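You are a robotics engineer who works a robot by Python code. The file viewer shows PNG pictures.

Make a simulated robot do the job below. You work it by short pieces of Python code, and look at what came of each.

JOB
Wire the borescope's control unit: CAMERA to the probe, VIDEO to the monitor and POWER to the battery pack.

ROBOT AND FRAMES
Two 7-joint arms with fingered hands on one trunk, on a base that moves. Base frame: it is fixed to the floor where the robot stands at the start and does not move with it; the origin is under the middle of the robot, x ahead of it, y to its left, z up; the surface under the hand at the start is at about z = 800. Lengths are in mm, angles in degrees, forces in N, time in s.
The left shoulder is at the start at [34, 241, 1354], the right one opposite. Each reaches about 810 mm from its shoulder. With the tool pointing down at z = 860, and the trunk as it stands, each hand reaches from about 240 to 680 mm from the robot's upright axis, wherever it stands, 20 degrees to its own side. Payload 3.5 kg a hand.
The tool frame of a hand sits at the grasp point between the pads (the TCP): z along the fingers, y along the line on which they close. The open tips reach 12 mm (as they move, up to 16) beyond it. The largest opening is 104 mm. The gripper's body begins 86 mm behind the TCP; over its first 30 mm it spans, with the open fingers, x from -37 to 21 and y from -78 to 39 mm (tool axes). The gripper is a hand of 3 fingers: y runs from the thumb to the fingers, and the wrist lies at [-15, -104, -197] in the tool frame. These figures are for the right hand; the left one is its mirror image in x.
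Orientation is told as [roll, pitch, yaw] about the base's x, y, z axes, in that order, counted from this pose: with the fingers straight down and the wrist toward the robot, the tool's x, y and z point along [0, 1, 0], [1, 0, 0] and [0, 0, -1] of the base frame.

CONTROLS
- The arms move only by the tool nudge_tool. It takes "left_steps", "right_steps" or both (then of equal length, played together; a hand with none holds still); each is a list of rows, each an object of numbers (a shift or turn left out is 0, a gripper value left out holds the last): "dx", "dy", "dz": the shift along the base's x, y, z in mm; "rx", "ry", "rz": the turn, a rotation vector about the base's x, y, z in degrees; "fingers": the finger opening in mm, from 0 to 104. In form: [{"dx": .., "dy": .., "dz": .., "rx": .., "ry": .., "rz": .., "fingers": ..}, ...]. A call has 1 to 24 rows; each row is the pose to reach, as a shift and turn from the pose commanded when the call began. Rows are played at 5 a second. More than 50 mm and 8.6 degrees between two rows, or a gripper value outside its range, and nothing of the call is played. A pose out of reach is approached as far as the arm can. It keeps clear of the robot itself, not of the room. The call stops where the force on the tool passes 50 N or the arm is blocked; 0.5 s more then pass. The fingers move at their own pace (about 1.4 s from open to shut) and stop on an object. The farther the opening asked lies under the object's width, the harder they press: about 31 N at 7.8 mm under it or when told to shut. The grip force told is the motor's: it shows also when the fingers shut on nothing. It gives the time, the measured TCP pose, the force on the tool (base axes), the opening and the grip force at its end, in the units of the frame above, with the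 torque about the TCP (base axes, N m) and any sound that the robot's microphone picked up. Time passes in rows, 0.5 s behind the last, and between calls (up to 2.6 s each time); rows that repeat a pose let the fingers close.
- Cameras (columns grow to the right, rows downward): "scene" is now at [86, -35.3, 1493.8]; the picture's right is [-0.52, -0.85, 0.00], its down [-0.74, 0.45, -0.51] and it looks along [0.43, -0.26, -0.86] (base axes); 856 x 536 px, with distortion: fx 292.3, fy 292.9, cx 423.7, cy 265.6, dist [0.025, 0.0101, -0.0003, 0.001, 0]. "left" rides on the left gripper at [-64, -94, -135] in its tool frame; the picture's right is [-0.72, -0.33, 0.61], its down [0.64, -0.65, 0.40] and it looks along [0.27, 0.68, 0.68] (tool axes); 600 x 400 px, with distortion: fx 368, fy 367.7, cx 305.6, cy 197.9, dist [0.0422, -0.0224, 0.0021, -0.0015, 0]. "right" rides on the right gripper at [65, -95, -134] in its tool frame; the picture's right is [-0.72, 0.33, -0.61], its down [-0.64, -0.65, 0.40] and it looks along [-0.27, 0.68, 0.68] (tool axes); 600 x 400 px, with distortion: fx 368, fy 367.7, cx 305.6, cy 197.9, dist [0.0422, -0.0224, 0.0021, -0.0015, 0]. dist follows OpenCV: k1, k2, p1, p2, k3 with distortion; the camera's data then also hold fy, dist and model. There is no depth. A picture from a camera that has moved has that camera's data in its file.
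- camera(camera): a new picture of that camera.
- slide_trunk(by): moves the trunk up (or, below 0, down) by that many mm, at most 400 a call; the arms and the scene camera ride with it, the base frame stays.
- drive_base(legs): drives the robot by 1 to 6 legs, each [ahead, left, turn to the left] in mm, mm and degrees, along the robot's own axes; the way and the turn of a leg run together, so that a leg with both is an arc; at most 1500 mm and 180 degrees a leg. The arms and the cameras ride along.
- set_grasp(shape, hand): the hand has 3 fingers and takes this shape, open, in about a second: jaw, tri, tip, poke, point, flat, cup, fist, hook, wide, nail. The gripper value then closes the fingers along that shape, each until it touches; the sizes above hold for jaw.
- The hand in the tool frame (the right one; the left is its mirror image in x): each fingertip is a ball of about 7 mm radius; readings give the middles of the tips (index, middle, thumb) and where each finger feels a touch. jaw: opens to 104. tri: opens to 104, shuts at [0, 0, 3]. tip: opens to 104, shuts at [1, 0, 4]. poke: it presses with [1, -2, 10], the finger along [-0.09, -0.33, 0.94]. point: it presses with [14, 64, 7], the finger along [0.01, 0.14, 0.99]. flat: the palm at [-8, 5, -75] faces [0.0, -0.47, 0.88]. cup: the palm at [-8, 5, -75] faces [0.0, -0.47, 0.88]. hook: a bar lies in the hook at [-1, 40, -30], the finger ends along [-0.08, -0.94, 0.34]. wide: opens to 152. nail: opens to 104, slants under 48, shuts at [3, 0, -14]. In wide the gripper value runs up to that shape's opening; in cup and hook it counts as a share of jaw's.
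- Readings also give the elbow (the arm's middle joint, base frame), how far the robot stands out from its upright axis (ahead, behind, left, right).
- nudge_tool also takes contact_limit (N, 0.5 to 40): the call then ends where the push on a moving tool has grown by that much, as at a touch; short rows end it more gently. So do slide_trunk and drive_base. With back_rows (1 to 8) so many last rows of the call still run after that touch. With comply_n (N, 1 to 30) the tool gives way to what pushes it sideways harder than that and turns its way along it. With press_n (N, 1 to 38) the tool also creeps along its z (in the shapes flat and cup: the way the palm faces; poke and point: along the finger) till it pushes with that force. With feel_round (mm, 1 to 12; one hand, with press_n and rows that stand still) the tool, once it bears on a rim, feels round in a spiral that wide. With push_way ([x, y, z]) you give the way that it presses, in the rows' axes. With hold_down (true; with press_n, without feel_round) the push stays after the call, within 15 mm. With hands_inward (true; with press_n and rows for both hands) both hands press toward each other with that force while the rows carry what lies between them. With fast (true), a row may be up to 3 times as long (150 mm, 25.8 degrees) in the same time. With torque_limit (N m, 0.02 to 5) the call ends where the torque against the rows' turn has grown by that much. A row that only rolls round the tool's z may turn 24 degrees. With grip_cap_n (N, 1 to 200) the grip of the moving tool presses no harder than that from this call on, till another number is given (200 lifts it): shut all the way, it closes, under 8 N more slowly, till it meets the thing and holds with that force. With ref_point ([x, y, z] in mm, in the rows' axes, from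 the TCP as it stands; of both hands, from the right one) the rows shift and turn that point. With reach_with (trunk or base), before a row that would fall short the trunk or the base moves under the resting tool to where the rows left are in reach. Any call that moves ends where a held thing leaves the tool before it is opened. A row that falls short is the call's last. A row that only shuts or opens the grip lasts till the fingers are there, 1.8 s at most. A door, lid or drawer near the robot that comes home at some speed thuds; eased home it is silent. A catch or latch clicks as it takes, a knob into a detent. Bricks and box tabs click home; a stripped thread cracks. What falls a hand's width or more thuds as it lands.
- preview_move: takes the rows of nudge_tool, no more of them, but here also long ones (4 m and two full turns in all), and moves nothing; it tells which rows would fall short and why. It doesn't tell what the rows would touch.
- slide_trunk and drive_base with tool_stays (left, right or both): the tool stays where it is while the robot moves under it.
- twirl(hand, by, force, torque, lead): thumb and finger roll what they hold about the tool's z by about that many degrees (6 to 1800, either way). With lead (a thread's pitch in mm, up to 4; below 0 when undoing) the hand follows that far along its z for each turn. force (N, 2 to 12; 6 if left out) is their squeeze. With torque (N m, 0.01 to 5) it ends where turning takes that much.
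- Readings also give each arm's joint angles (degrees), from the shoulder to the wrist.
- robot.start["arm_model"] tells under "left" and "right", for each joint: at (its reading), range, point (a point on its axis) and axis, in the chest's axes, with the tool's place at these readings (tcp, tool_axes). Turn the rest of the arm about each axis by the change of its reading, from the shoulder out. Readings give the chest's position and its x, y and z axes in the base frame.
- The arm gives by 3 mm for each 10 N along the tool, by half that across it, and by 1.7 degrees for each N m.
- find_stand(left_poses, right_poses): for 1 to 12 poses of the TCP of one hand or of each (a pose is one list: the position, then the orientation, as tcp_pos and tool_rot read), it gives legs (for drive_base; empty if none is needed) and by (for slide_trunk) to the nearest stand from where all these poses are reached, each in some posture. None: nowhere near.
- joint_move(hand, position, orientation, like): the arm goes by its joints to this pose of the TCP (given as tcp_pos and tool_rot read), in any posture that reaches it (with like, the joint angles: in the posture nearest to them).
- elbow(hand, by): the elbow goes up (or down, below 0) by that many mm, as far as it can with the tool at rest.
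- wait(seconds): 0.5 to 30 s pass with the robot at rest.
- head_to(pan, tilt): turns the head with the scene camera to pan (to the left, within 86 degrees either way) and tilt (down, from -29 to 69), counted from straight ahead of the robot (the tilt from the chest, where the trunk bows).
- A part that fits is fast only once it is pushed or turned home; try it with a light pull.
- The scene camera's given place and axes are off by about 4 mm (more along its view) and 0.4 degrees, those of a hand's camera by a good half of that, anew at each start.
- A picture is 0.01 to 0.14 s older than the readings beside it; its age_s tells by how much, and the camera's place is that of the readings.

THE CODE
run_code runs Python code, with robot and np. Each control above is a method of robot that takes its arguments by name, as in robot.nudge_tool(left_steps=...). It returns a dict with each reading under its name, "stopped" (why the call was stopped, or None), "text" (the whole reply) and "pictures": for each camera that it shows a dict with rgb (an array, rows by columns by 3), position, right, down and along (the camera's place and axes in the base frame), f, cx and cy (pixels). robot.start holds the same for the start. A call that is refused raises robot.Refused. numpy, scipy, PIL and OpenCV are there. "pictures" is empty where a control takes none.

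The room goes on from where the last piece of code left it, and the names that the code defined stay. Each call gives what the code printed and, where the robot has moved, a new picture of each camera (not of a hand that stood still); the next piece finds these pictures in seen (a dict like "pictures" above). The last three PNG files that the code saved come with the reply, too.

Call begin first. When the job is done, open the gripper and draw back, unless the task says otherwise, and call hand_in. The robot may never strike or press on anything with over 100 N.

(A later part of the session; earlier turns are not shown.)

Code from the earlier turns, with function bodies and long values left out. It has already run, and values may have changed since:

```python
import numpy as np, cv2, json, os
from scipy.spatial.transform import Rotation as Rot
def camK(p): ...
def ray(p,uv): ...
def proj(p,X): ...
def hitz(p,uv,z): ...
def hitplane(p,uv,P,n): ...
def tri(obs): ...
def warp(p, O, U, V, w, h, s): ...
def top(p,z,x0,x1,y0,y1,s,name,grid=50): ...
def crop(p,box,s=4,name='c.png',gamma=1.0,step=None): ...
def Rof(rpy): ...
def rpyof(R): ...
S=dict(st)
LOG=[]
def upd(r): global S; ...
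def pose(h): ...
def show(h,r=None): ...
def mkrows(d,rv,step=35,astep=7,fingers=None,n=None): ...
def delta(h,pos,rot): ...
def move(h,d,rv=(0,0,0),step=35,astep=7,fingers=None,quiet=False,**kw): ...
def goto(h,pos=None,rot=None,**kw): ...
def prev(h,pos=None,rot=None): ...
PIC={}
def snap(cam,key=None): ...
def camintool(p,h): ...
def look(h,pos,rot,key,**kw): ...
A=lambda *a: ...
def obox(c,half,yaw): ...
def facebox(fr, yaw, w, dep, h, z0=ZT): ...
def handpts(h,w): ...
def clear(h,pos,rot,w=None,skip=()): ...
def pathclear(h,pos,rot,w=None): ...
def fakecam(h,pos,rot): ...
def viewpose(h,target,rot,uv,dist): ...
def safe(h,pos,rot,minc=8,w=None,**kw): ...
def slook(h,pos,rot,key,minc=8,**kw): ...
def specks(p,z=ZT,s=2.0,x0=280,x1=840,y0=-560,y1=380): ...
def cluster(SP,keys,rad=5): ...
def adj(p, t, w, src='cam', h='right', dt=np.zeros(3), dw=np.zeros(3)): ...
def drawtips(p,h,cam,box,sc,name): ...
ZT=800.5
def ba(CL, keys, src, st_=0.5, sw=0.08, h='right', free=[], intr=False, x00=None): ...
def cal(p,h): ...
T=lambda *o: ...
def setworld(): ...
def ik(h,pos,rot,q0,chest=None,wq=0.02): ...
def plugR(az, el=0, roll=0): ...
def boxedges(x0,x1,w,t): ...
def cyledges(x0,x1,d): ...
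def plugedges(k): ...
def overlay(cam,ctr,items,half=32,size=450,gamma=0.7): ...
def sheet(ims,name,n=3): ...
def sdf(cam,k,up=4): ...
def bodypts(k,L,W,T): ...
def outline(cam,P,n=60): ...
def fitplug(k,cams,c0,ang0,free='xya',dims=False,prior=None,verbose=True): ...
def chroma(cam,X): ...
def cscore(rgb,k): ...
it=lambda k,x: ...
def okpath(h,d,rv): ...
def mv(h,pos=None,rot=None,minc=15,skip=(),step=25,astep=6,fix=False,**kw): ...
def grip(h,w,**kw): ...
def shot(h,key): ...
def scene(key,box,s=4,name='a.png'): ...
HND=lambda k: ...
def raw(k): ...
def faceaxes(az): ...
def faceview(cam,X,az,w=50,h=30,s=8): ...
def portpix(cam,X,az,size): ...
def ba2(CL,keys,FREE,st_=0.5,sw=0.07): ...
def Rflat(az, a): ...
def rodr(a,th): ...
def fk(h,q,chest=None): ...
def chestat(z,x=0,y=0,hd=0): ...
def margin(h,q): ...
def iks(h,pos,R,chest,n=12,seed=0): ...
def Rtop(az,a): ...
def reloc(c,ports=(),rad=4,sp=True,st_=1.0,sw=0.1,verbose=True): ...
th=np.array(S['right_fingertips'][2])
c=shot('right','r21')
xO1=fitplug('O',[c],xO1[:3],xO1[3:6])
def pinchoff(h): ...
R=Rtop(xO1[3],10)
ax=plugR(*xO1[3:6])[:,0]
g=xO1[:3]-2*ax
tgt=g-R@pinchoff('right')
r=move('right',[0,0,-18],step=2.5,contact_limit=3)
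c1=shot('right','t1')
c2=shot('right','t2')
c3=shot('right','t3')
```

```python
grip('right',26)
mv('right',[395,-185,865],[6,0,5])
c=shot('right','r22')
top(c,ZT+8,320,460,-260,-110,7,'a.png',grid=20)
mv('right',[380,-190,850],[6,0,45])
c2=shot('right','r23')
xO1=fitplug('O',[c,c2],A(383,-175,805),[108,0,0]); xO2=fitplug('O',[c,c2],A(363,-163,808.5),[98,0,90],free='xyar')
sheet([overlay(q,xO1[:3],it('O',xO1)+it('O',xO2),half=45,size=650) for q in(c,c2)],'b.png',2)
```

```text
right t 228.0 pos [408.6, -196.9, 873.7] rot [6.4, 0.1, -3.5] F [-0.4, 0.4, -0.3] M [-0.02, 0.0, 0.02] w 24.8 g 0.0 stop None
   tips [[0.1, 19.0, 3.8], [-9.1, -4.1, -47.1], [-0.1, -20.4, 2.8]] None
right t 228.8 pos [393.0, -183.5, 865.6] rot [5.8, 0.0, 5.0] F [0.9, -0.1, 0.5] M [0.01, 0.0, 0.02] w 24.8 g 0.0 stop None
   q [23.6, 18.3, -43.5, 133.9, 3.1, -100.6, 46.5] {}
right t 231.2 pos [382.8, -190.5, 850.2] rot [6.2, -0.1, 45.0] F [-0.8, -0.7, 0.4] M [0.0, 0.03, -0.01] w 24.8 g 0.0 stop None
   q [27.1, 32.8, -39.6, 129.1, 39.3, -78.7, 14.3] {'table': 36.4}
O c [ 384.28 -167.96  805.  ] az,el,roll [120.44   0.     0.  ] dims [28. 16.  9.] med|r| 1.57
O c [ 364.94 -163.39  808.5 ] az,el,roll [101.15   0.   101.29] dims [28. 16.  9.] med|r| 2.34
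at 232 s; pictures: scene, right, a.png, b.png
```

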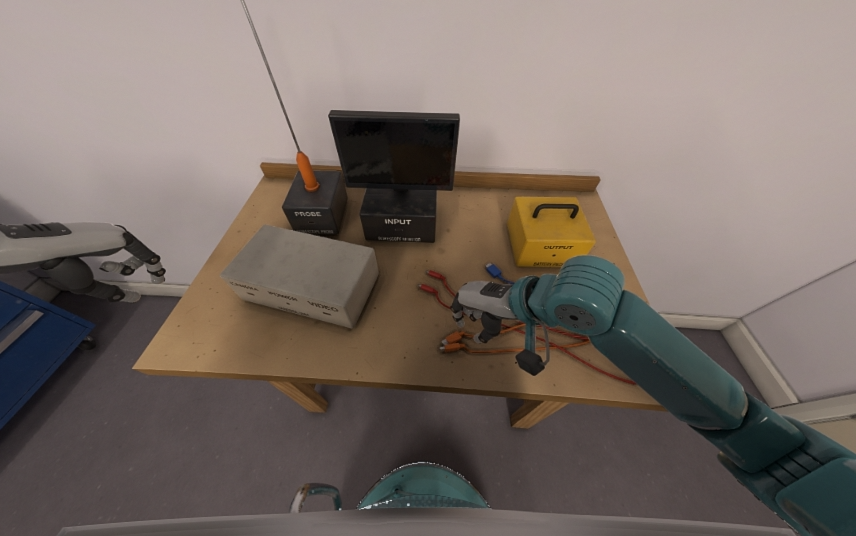

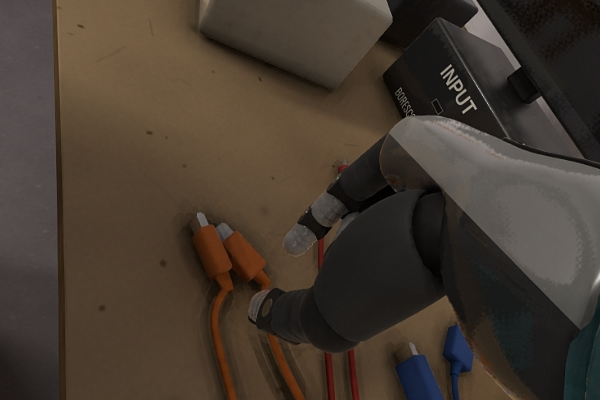

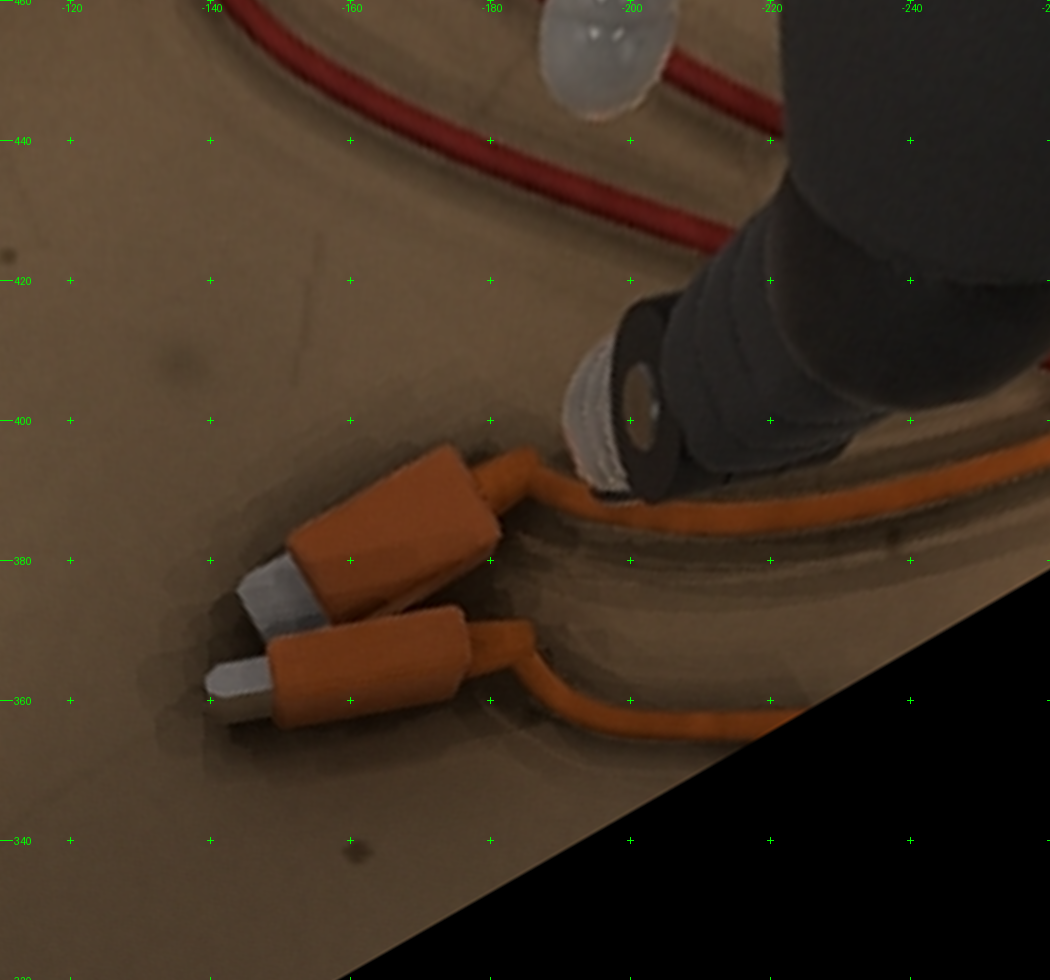

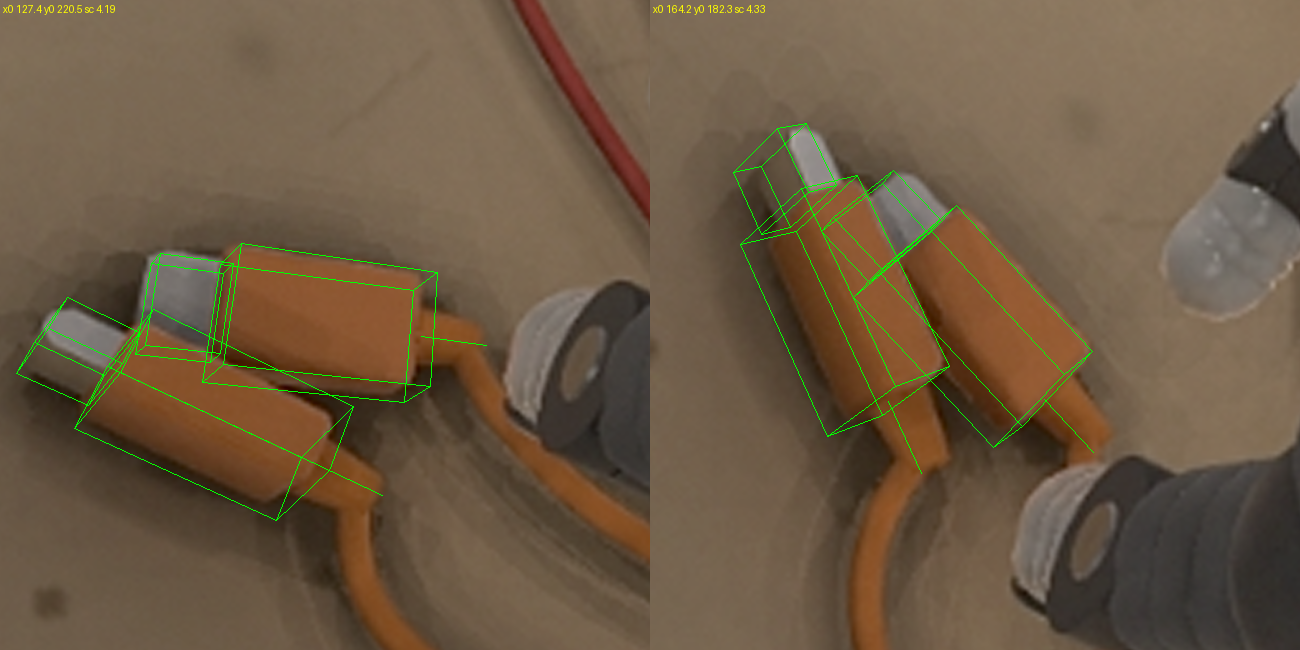

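```python
mv('right',[390,-170,880],[0,0,0])
upd(robot.set_grasp(shape='poke',hand='right')); print(S['right_fingertips'],S['right_width'])
R=Rof([0,0,0]); tip=A(1,-2,10)
tgt=A(386.5,-169,809.5)-R@tip
mv('right',tgt+A(0,0,14),R,skip=('table',),fix=True)
c1=shot('right','t1')
r=move('right',[0,0,-17],step=2,contact_limit=2.5); print(r.get('right_touch'))
c2=shot('right','t2')
sheet([np.array(crop(q,(150,150,390,390),2.5,None,0.7)) for q in(c1,c2)],'a.png',2)
```

```text
right t 233.8 pos [388.4, -169.4, 880.2] rot [-0.5, 0.3, -0.1] F [-0.3, 0.1, -0.2] M [-0.01, -0.02, 0.0] w 24.8 g 0.1 stop None
   q [29.2, 11.1, -50.8, 131.6, -6.1, -113.4, 48.8] {'table': 36.5}
[[2.9, -0.1, 3.0], [-9.5, -3.7, -43.8], [13.8, 1.5, -35.9]] 0.0
right t 237.3 pos [387.2, -168.7, 833.7] rot [0.2, -0.1, 0.1] F [-0.4, 0.2, -0.6] M [-0.01, 0.02, 0.03] w 0.0 g 0.0 stop None
   q [24.5, 15.2, -53.1, 127.5, -8.1, -102.6, 52.4] {}
right t 240.2 pos [388.9, -168.6, 820.6] rot [0.2, -0.2, 0.1] F [0.2, 0.3, 0.3] M [0.05, 0.05, 0.0] w 0.0 g 0.0 stop stopped in row 9 (right hand): the force on the tool changed by as much as was asked; the commanded pose now lies on the row's line, as far along as the tool got
[[4.0, 3.5, 11.1], None, None]
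at 241 s; pictures: scene, right, a.png
```

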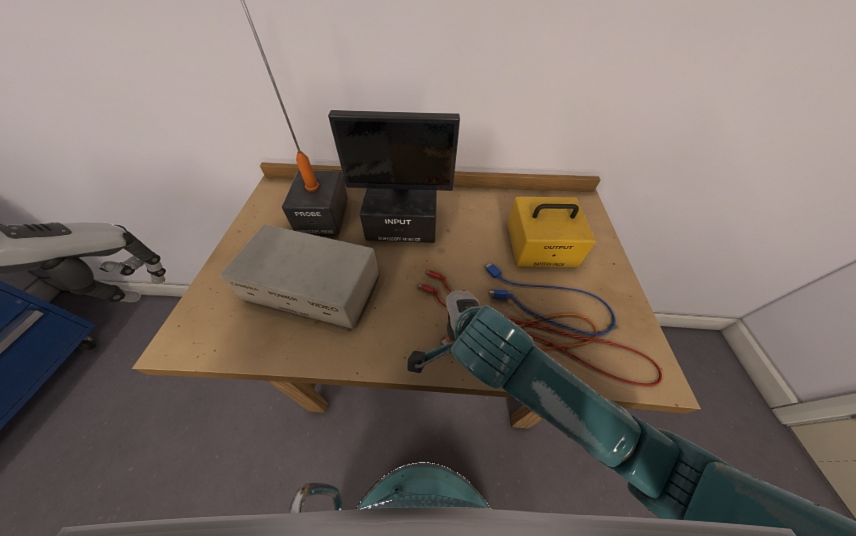

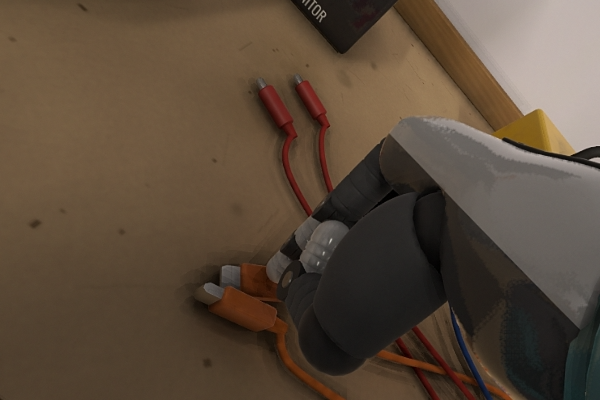

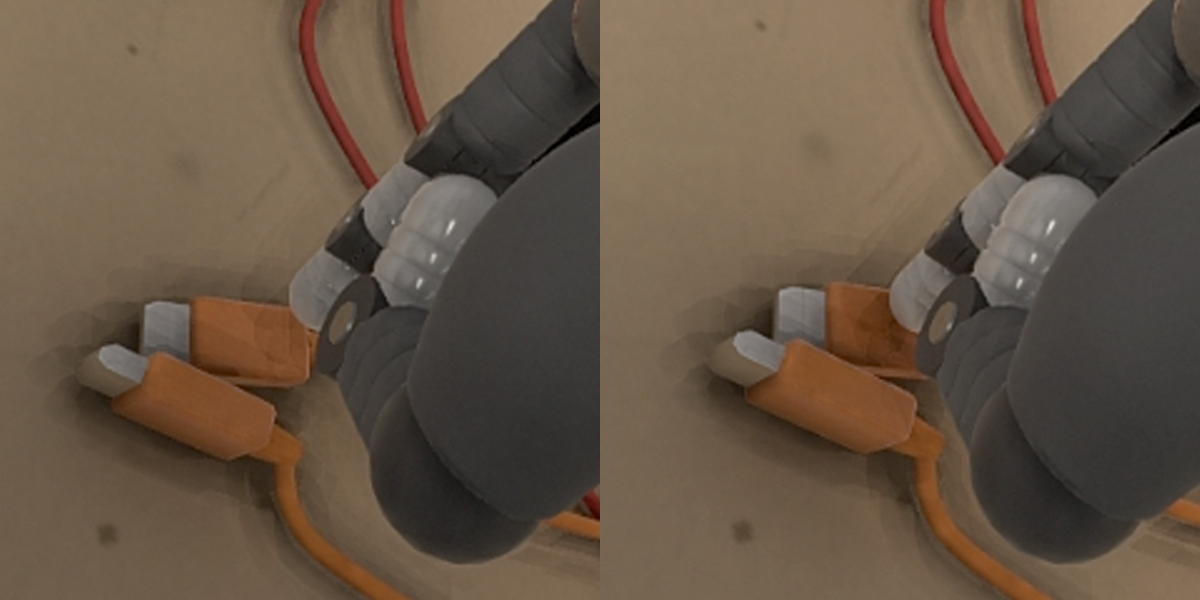

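```python
move('right',[0,0,3]); move('right',[-5.5,-2,0])
r=move('right',[0,0,-6],step=1.5,contact_limit=2.5); print(r.get('right_touch'))
r=move('right',[28,6,0],step=3,press_n=2.5); print(r.get('right_touch'))
move('right',[0,0,35],step=10)
c=shot('right','t1')
```

```text
right t 241.3 pos [389.4, -169.1, 822.8] rot [0.2, -0.1, 0.1] F [-0.5, 0.2, -0.4] M [0.01, 0.02, -0.03] w 0.0 g 0.2 stop None
right t 241.9 pos [383.0, -170.8, 822.8] rot [0.2, -0.2, 0.1] F [-0.5, 0.2, -0.5] M [-0.01, 0.01, 0.02] w 0.0 g 0.1 stop None
right t 243.4 pos [382.8, -169.9, 819.4] rot [0.2, -0.1, 0.1] F [-1.4, 0.2, 0.3] M [0.01, -0.02, 0.0] w 0.0 g 0.0 stop stopped in row 4 (right hand): the force on the tool changed by as much as was asked; the commanded pose now lies on the row's line, as far along as the tool got
None
right t 245.7 pos [408.6, -165.3, 813.2] rot [0.2, -0.1, 0.1] F [0.6, 0.3, 0.0] M [0.02, -0.03, 0.02] w 0.0 g 0.1 stop None
None
right t 246.9 pos [408.7, -165.2, 848.3] rot [0.3, -0.2, 0.2] F [0.7, -0.5, 0.3] M [0.0, 0.02, 0.0] w 0.0 g 0.1 stop None
at 247 s; pictures: scene, right
```

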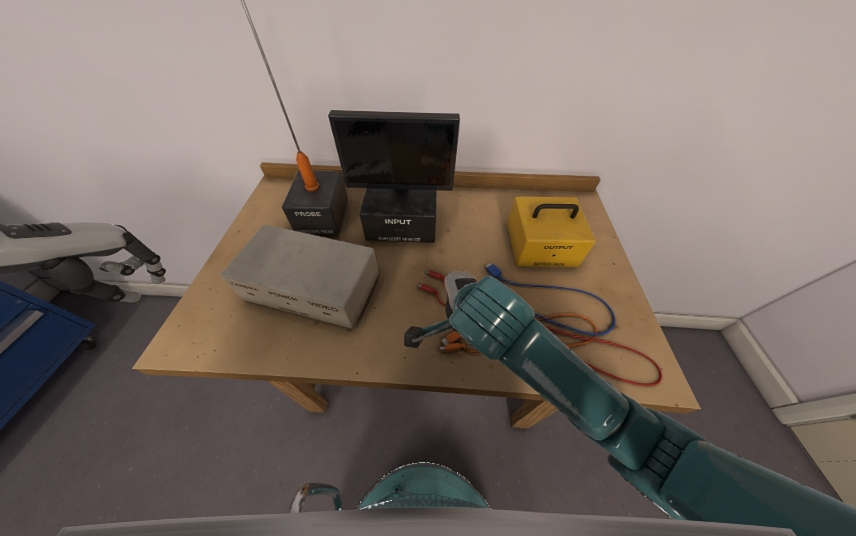

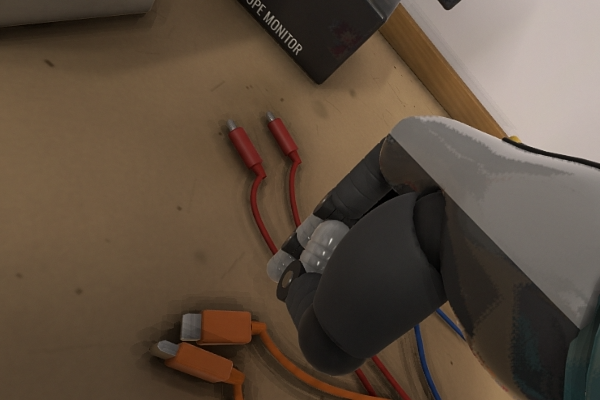

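```python
mv('right',[410,-205,860],[0,0,0])
c=shot('right','t1')
top(c,ZT+6,330,440,-240,-120,7,'a.png',grid=10)
```

```text
right t 248.3 pos [408.5, -204.3, 859.3] rot [-0.2, 0.3, -0.4] F [-0.2, -0.1, -0.4] M [0.0, -0.01, 0.01] w 0.0 g 0.1 stop None
   q [26.5, 17.6, -45.0, 130.3, -1.7, -105.3, 47.3] {'table': 35.7}
at 249 s; pictures: scene, right, a.png
```

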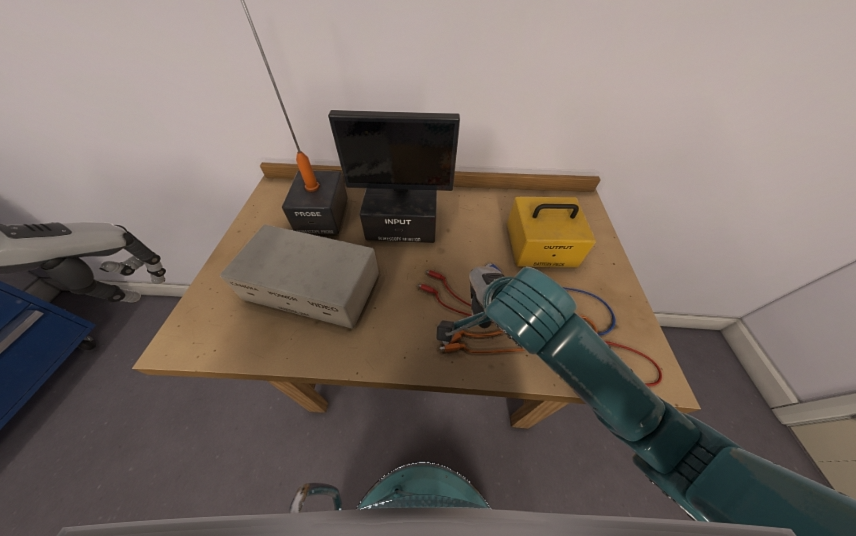

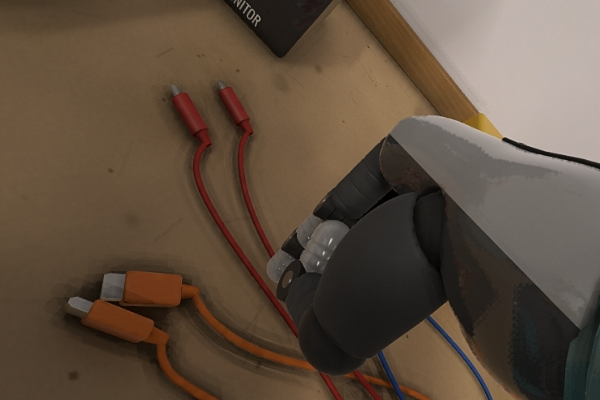

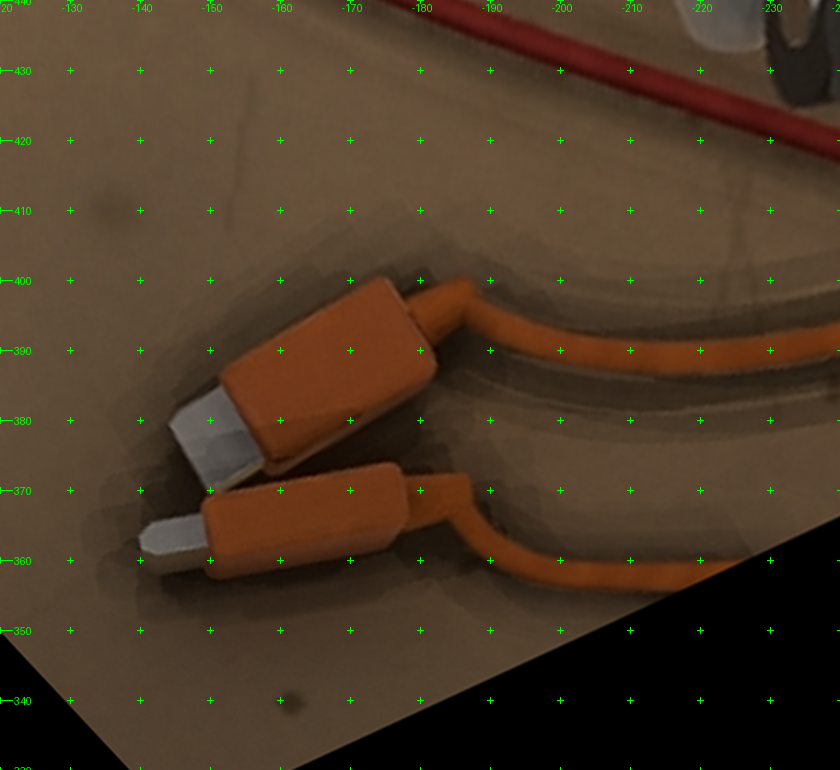

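```python
R=Rof([0,0,0]); off=R@np.array(S['right_fingertips'][0]); off[2]=0
mv('right',A(377,-199,826)-off,R,skip=('table',),fix=True)
r=move('right',[0,0,-13],step=2.5,contact_limit=3)
p=pose('right')[0]+off; print(p)
move('right',A(381,-180,p[2])-p,step=4)
move('right',[3,14,0],step=4)
c1=shot('right','t1')
move('right',[20,6,0],step=4)
c2=shot('right','t2')
move('right',[-4,0,40],step=10)
mv('right',[400,-200,860],[0,0,0])
c=shot('right','r24')
top(c,ZT+6,330,460,-240,-120,6,'a.png',grid=10)
```

```text
right t 250.7 pos [378.0, -202.6, 825.2] rot [0.2, 0.3, 0.1] F [0.4, -0.6, -0.4] M [-0.01, 0.0, 0.0] w 0.0 g 0.1 stop None
   q [20.0, 20.6, -49.4, 131.9, -6.5, -100.2, 51.0] {}
right t 252.3 pos [377.6, -201.4, 811.6] rot [0.2, 0.3, 0.1] F [-0.9, 0.4, -0.6] M [0.02, -0.01, 0.02] w 0.0 g 0.0 stop None
[ 378.1 -198.7  811.6]
right t 253.6 pos [380.8, -180.4, 813.4] rot [0.2, 0.2, 0.1] F [0.1, 0.1, 0.3] M [-0.01, -0.02, 0.04] w 0.0 g 0.0 stop None
right t 255.1 pos [384.5, -168.7, 811.7] rot [0.2, 0.2, 0.1] F [0.0, -0.4, -1.0] M [-0.01, 0.01, 0.01] w 0.0 g 0.1 stop None
right t 257.1 pos [404.2, -163.9, 811.6] rot [0.1, 0.3, 0.1] F [-0.4, -0.2, 0.2] M [-0.02, 0.0, -0.02] w 0.0 g 0.1 stop None
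right t 259.0 pos [399.5, -160.7, 851.2] rot [0.2, 0.2, 0.1] F [0.2, 0.5, -0.8] M [-0.02, 0.02, 0.01] w 0.0 g 0.1 stop None
right t 259.8 pos [399.7, -200.5, 860.3] rot [-0.3, 0.2, 0.1] F [0.2, 0.7, 0.3] M [-0.01, -0.03, 0.0] w 0.0 g 0.1 stop None
   q [25.2, 16.7, -45.6, 131.9, -3.3, -106.4, 46.6] {'table': 38.6}
at 260 s; pictures: scene, right, a.png
```

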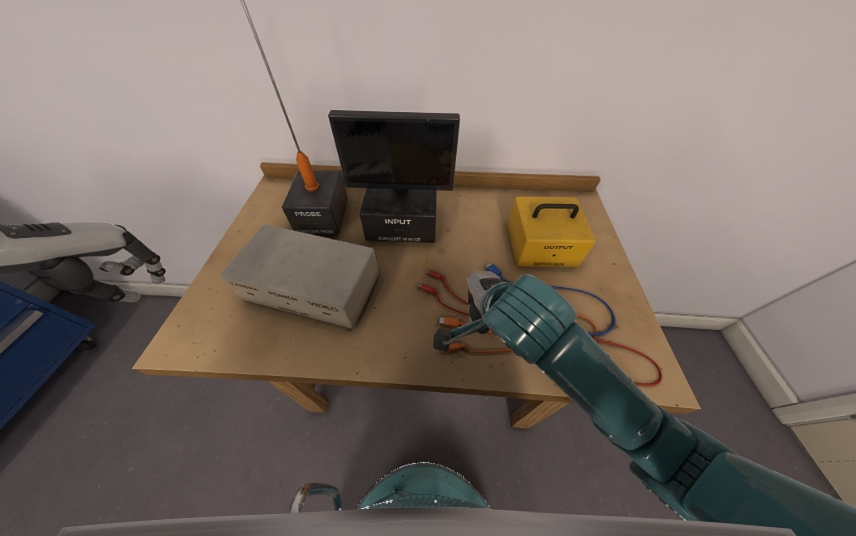

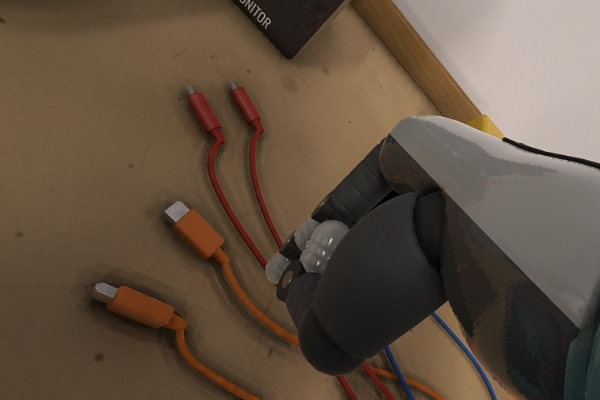

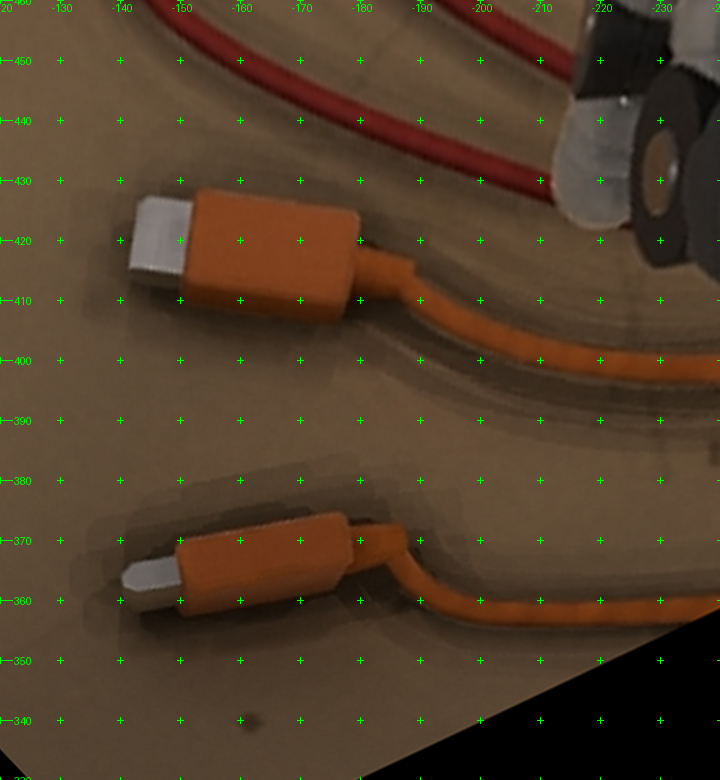

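```python
xO1=fitplug('O',[c],A(418,-165,805),[83,0,0]); xO2=fitplug('O',[c],A(365,-163.5,808.5),[99,0,90])
upd(robot.set_grasp(shape='nail',hand='right')); grip('right',26)
R=Rtop(xO1[3],0); ax=plugR(*xO1[3:6])[:,0]
g=xO1[:3]-2*ax; g[2]=808; tgt=g-R@pinchoff('right'); print(tgt)
mv('right',tgt+A(0,0,14),R,skip=('table',),fix=True)
c0=shot('right','t0')
r=move('right',[0,0,-18],step=2.5,contact_limit=3); print(r.get('right_touch'))
c1=shot('right','t1')
grip('right',0,grip_cap_n=5,press_n=3)
c2=shot('right','t2')
move('right',[0,0,12],step=6); print(S['right_fingertips'],LOG[-1].get('right_touch'))
c3=shot('right','t3')
sheet([np.array(crop(q,(190,190,380,380),2.4,None,0.7)) for q in(c1,c2,c3)],'a.png')
```

```text
O c [ 417.57 -165.36  805.  ] az,el,roll [82.69  0.    0.  ] dims [28. 16.  9.] med|r| 0.53
O c [ 364.75 -164.07  808.5 ] az,el,roll [99.91  0.   90.  ] dims [28. 16.  9.] med|r| 0.54
right t 263.7 pos [399.7, -200.1, 860.1] rot [-0.4, 0.2, 0.0] F [-0.4, -0.3, -0.6] M [-0.04, 0.02, 0.0] w 25.6 g 0.1 stop None
   tips [[2.6, 18.7, -14.3], [-8.8, -4.0, -47.6], [2.1, -21.0, -15.4]] None
[ 418.16 -169.82  793.15]
right t 265.8 pos [418.6, -169.4, 805.6] rot [0.0, 0.3, -7.7] F [-0.2, 0.1, 0.7] M [0.02, 0.03, 0.0] w 26.1 g 0.1 stop None
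   q [23.9, 11.1, -50.2, 117.3, -12.3, -98.9, 55.5] {}
right t 268.4 pos [418.2, -169.2, 793.7] rot [0.0, 0.0, -7.7] F [0.6, -0.8, 1.6] M [-0.03, -0.06, 0.0] w 25.8 g 0.0 stop stopped in row 8 (right hand): the force on the tool changed by as much as was asked; the commanded pose now lies on the row's line, as far along as the tool got
[[6.5, 16.5, -6.4], None, None]
right t 270.6 pos [418.7, -169.0, 794.2] rot [0.0, 0.0, -7.7] F [1.4, -0.3, 2.6] M [0.02, -0.03, -0.02] w 11.0 g 4.9 stop None
   tips [[2.9, 11.1, -12.9], [-9.3, -3.9, -54.4], [1.8, -15.0, -15.0]] [[0.7, 7.1, -11.2], None, [1.5, -8.8, -14.5]]
right t 271.8 pos [417.5, -169.9, 806.5] rot [0.1, 0.1, -7.7] F [-0.5, 0.3, 0.4] M [0.02, -0.01, -0.02] w 10.3 g 5.0 stop None
[[2.9, 11.1, -12.9], [-9.9, -4.3, -56.2], [1.8, -15.0, -15.0]] [[1.9, 7.3, -10.7], None, [2.3, -9.0, -14.3]]
at 272 s; pictures: scene, right, a.png
```

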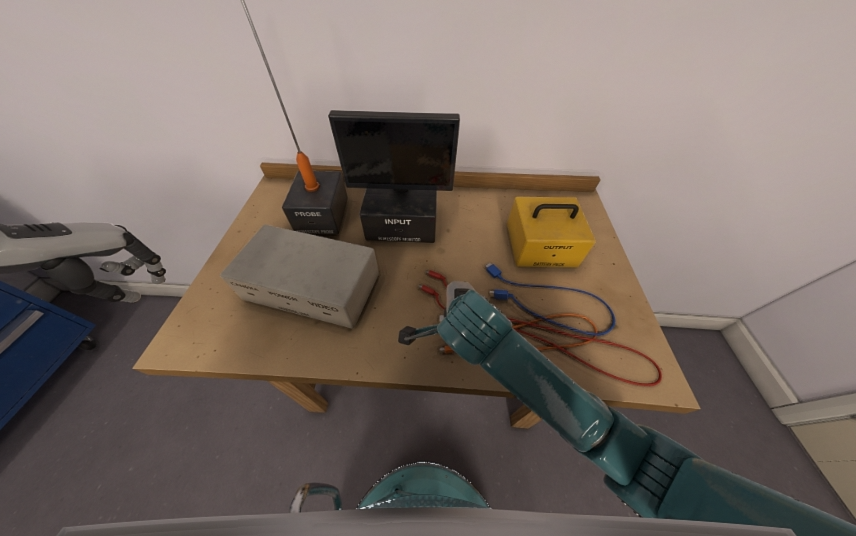

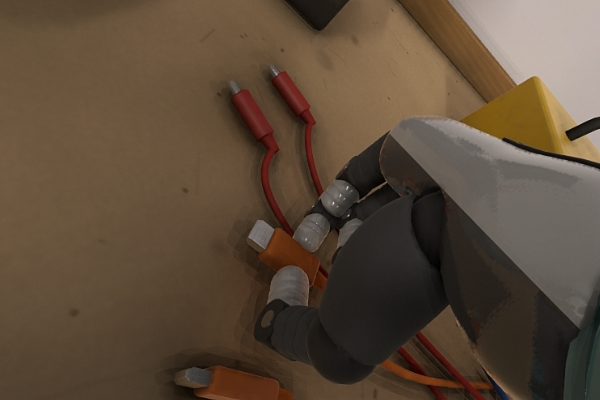

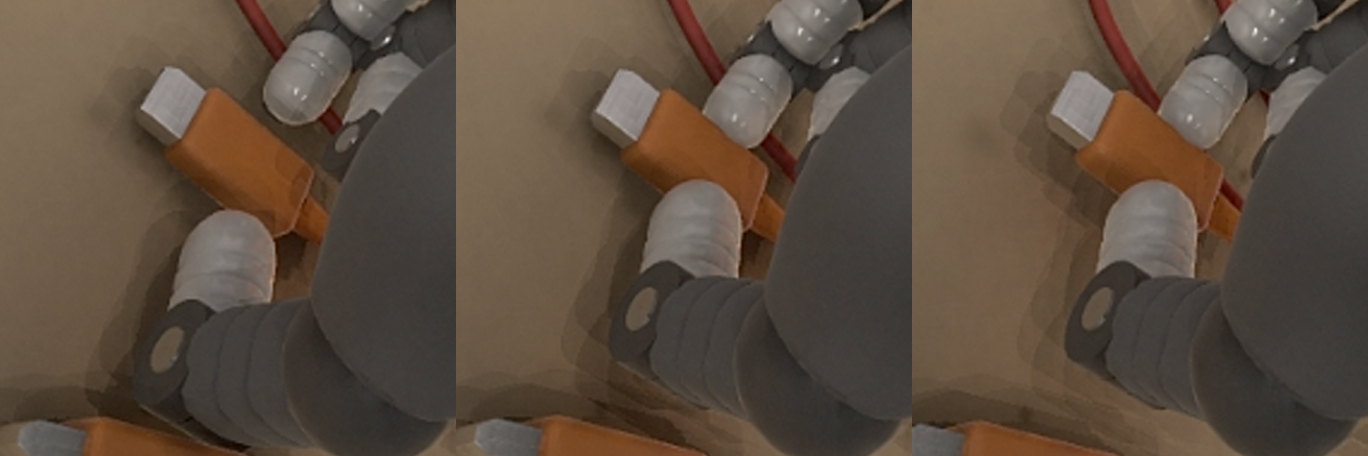

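```python
r=move('right',[0,0,-13],step=2.5,contact_limit=2.5)
grip('right',26); move('right',[0,0,14],step=6)
c=shot('right','t0'); xO1=fitplug('O',[c],xO1[:3],xO1[3:6])
def Rgr(az,a,b): return Rtop(az,a)@Rot.from_euler('x',-b,degrees=True).as_matrix()
print(rpyof(Rgr(90,0,6)))
R=Rgr(xO1[3],0,6); ax=plugR(*xO1[3:6])[:,0]
g=xO1[:3]-2*ax; g[2]=808; tgt=g-R@pinchoff('right'); print(tgt,R@np.array(S['right_fingertips'][0]),R@np.array(S['right_fingertips'][2]))
```

```text
right t 274.4 pos [420.0, -170.3, 794.0] rot [0.2, 0.0, -7.7] F [0.0, -0.2, 1.0] M [-0.03, -0.04, -0.04] w 10.4 g 5.1 stop stopped in row 6 (right hand): the force on the tool changed by as much as was asked; the commanded pose now lies on the row's line, as far along as the tool got
right t 276.0 pos [420.2, -170.2, 793.9] rot [0.2, 0.0, -7.7] F [0.5, -0.7, 1.1] M [0.0, -0.04, -0.05] w 27.6 g 0.1 stop None
   tips [[2.7, 22.5, -13.3], [-8.9, -2.9, -46.7], [1.8, -20.6, -14.3]] None
right t 277.0 pos [419.3, -169.1, 808.2] rot [0.1, 0.0, -7.7] F [-0.5, 0.0, -0.9] M [0.0, -0.03, 0.03] w 25.7 g 0.0 stop None
O c [ 417.79 -165.56  805.  ] az,el,roll [82.39  0.    0.  ] dims [28. 16.  9.] med|r| 0.53
[ 0. -6.  0.]
[ 419.47 -169.92  794.31] [17.66  0.06 15.31] [-21.55   4.69  12.07]
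at 277 s; pictures: scene, right
```

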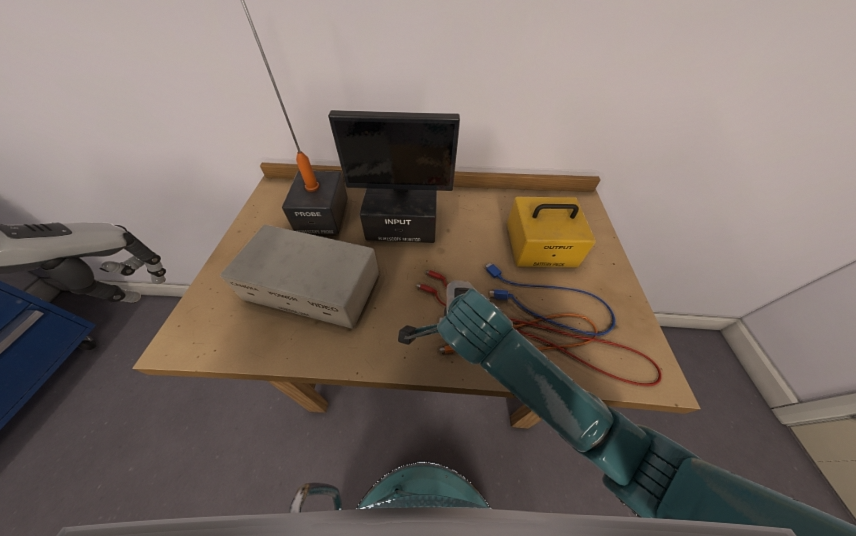

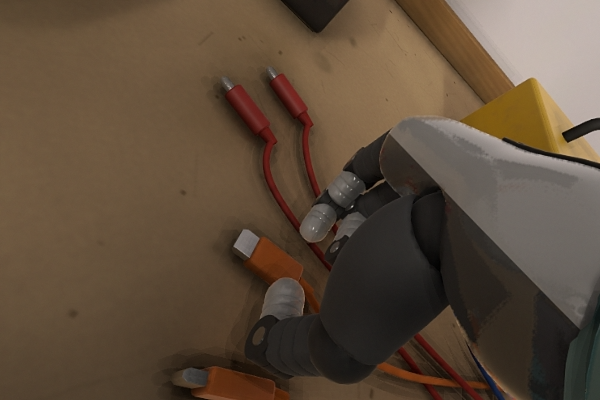

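```python
def touches(h,r=None):
    r=r or LOG[-1]; p,R=pose(h); t=r.get(h+'_touch') or []
    return [None if x is None else (p+R@np.array(x)).round(1) for x in t]
mv('right',tgt+A(0,0,12),R,skip=('table',),fix=True)
r=move('right',[0,0,-16],step=2.5,contact_limit=3); print(r.get('right_touch'),touches('right'))
grip('right',0,grip_cap_n=5,press_n=3); print(touches('right'))
c2=shot('right','t2')
move('right',[0,0,12],step=6); print(S['right_fingertips'],LOG[-1].get('right_touch'))
c3=shot('right','t3')
grip('right',0,grip_cap_n=20)
for i in range(3):
    r=upd(robot.wait(seconds=3)); print(r['right_fingertips'],r.get('right_touch'),r['right_gripper_force'])
c4=shot('right','t4')
sheet([np.array(crop(q,(190,190,380,380),2.4,None,0.7)) for q in(c2,c3,c4)],'a.png')
```

```text
right t 279.5 pos [418.0, -169.6, 809.1] rot [0.1, -6.1, -7.9] F [-0.7, 0.4, 0.9] M [-0.01, -0.03, 0.0] w 25.7 g 0.2 stop None
   q [21.6, 12.2, -53.3, 119.1, -20.0, -95.7, 57.7] {}
right t 281.6 pos [419.2, -170.1, 795.0] rot [0.1, -6.0, -8.0] F [0.8, -0.3, 0.4] M [0.0, 0.01, 0.0] w 25.7 g 0.1 stop stopped in row 7 (right hand): the force on the tool changed by as much as was asked; the commanded pose now lies on the row's line, as far along as the tool got
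[None, None, [-2.5, -22.4, -7.5]] [None, None, array([ 396. , -169.4,  800.1])]
right t 283.3 pos [419.1, -169.3, 792.8] rot [0.1, -6.3, -8.0] F [0.2, 0.7, 3.0] M [0.04, 0.02, 0.0] w 11.4 g 4.4 stop None
   tips [[3.2, 11.8, -13.3], [-8.1, -3.6, -55.3], [2.6, -14.8, -13.9]] [[1.5, 7.8, -11.5], None, [0.9, -8.9, -11.2]]
[array([ 425.7, -168.7,  805.1]), None, array([ 409.2, -167. ,  803. ])]
right t 284.5 pos [419.5, -169.5, 804.6] rot [0.0, -6.3, -8.0] F [0.0, 0.5, -0.6] M [-0.01, -0.02, -0.01] w 10.6 g 4.6 stop None
[[3.2, 11.8, -13.3], [-9.1, -2.5, -55.9], [2.6, -14.8, -13.9]] [[1.7, 6.9, -11.9], None, [1.1, -9.3, -12.5]]
right t 286.1 pos [419.4, -169.5, 804.4] rot [0.0, -6.3, -8.0] F [0.0, 0.1, -0.1] M [-0.02, 0.02, 0.0] w 9.4 g 20.1 stop None
   tips [[2.9, 10.9, -13.4], [-9.0, -2.4, -58.0], [4.7, -15.5, -14.2]] [[0.3, 6.0, -10.2], None, [1.1, -9.5, -9.8]]
[[2.9, 10.9, -13.4], [-9.0, -2.4, -58.0], [3.2, -15.7, -14.4]] [[0.9, 7.5, -8.9], None, [0.8, -9.7, -8.9]] 20.2
[[2.9, 10.9, -13.4], [-9.0, -2.4, -58.0], [3.2, -15.7, -14.4]] [[-0.6, 7.0, -8.6], None, [1.4, -9.3, -8.3]] 19.8
[[2.9, 10.9, -13.4], [-9.0, -2.4, -58.0], [3.2, -15.7, -14.4]] [[0.3, 7.3, -8.4], None, [0.9, -8.9, -9.0]] 19.4
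at 296 s; pictures: scene, right, a.png
```

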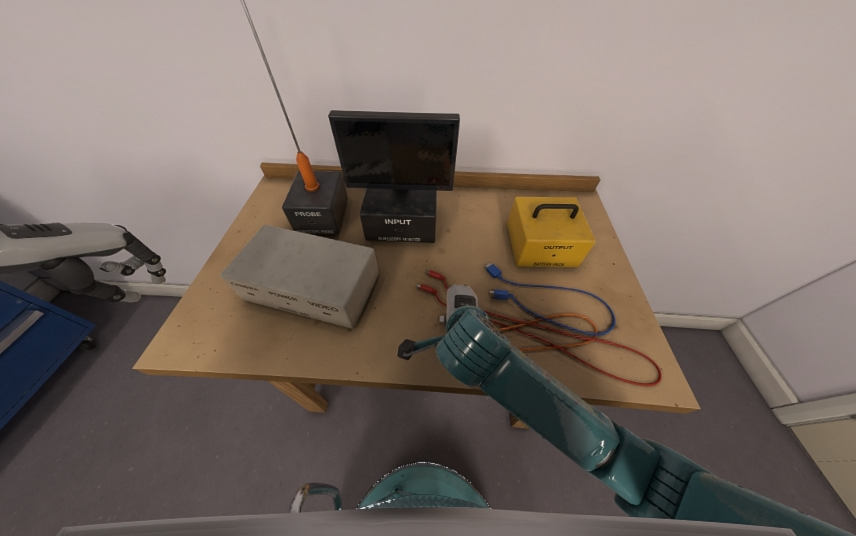

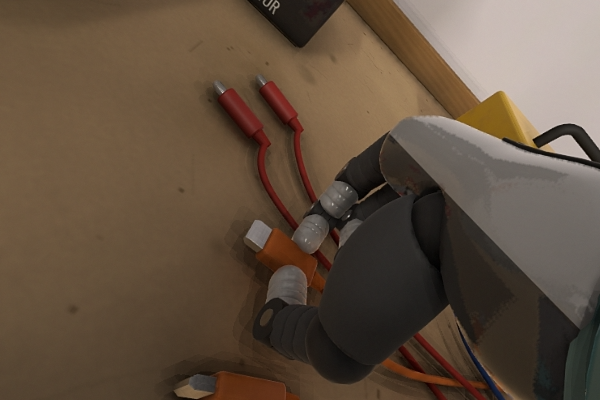

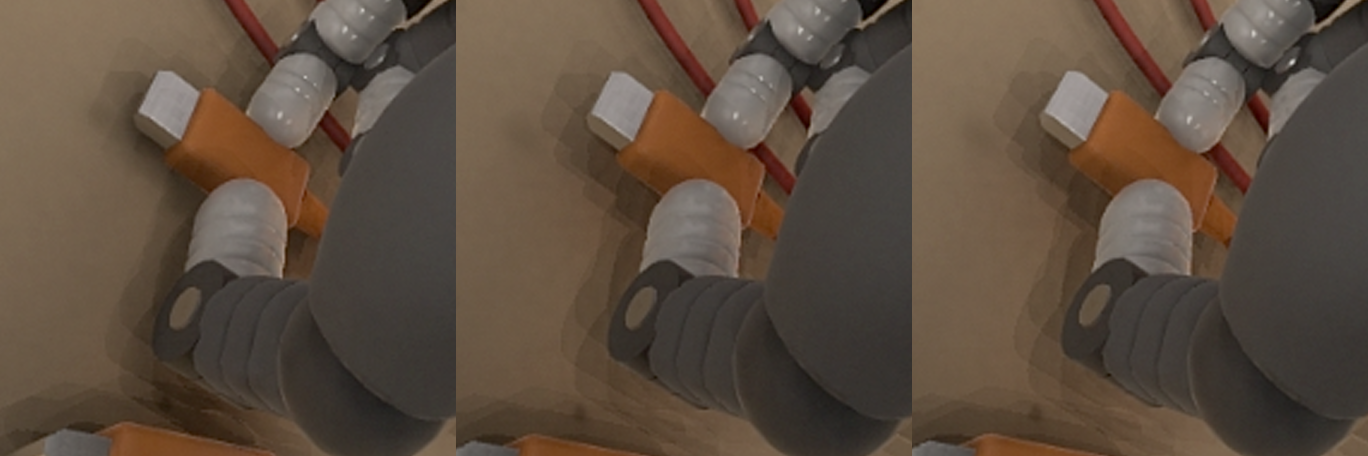

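```python
def gripview(keys,name='a.png',box=(230,200,340,310),s=3.2):
    sheet([np.array(crop(PIC[k],box,s,None,0.7)) for k in keys],name,len(keys))
shot('right','t1')
move('right',[-10,-40,25],[0,0,-20],step=10); shot('right','t2'); print(LOG[-1].get('right_touch'))
move('right',[10,30,0],[0,0,35],step=10); shot('right','t3'); print(LOG[-1].get('right_touch'))
move('right',[0,-60,25],[0,0,-25],step=10); upd(robot.wait(seconds=4)); shot('right','t4'); print(LOG[-1].get('right_touch'))
gripview(['t1','t2','t3','t4'])
```

```text
right t 297.9 pos [407.8, -209.3, 829.6] rot [-0.1, -6.1, -27.9] F [0.3, 0.3, 0.2] M [-0.01, 0.0, -0.01] w 8.6 g 20.1 stop None
[[-0.1, 7.4, -9.2], None, [1.2, -9.4, -9.1]]
right t 299.9 pos [420.3, -181.0, 831.6] rot [0.0, -6.1, 7.1] F [0.4, 0.9, -0.4] M [0.0, 0.03, -0.03] w 8.6 g 19.4 stop None
[[-0.6, 6.8, -8.6], None, [1.6, -9.3, -9.4]]
right t 302.2 pos [418.0, -240.3, 854.8] rot [-0.2, -6.0, -17.9] F [-0.6, -0.4, -0.5] M [0.01, 0.02, -0.02] w 8.6 g 20.5 stop None
[[0.2, 7.3, -9.2], None, [0.0, -9.4, -8.7]]
at 307 s; pictures: scene, right, a.png
```

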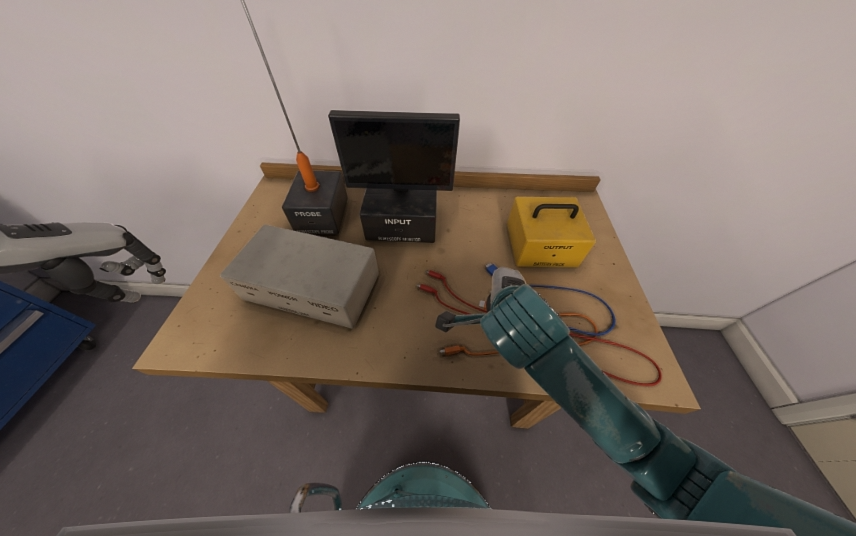

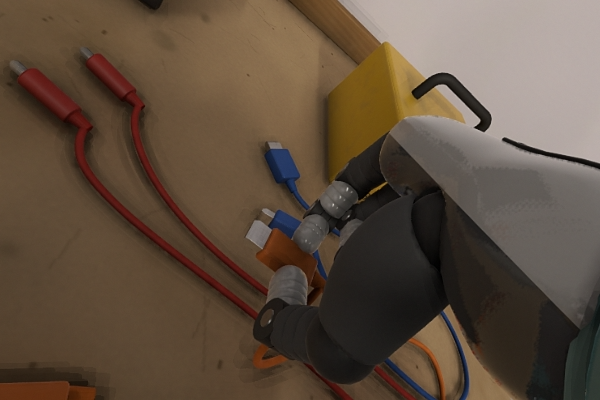

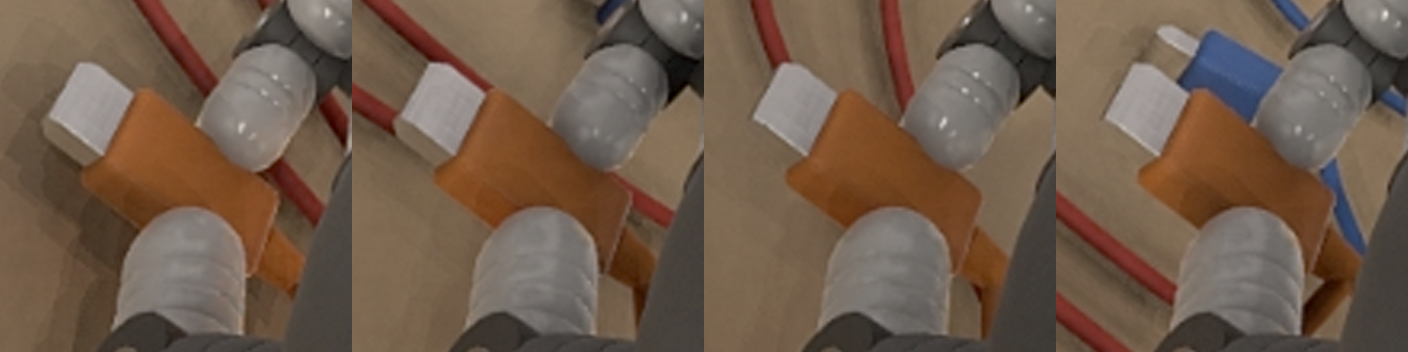

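```python
r=upd(robot.slide_trunk(by=80,contact_limit=4)); show('right')
mv('right',[420,-320,1030],[0,-6,-15],step=12)
shot('right','t1')
r=upd(robot.slide_trunk(by=120,contact_limit=4)); show('right'); print(S['chest position'])
shot('right','t2'); gripview(['t1','t2'],'b.png')
scene('t5',(380,220,660,420),4,'a.png')
```

```text
right t 312.2 pos [419.2, -241.1, 934.5] rot [-0.1, -6.0, -17.9] F [-0.5, 0.0, -0.9] M [0.03, 0.02, -0.02] w 8.5 g 20.5 stop None
right t 314.9 pos [419.5, -319.3, 1029.5] rot [0.1, -6.1, -15.3] F [-0.9, -0.2, -0.3] M [0.02, 0.03, 0.02] w 8.5 g 19.9 stop None
   q [20.3, 4.6, -14.7, 139.6, -13.8, -114.8, 20.9] {}
right t 323.6 pos [419.5, -318.4, 1150.0] rot [0.1, -6.0, -14.7] F [0.7, -0.7, -0.6] M [-0.02, -0.01, -0.02] w 8.5 g 20.3 stop None
[10.5, -109.3, 1385.5]
at 324 s; pictures: scene, right, left, b.png, a.png
```

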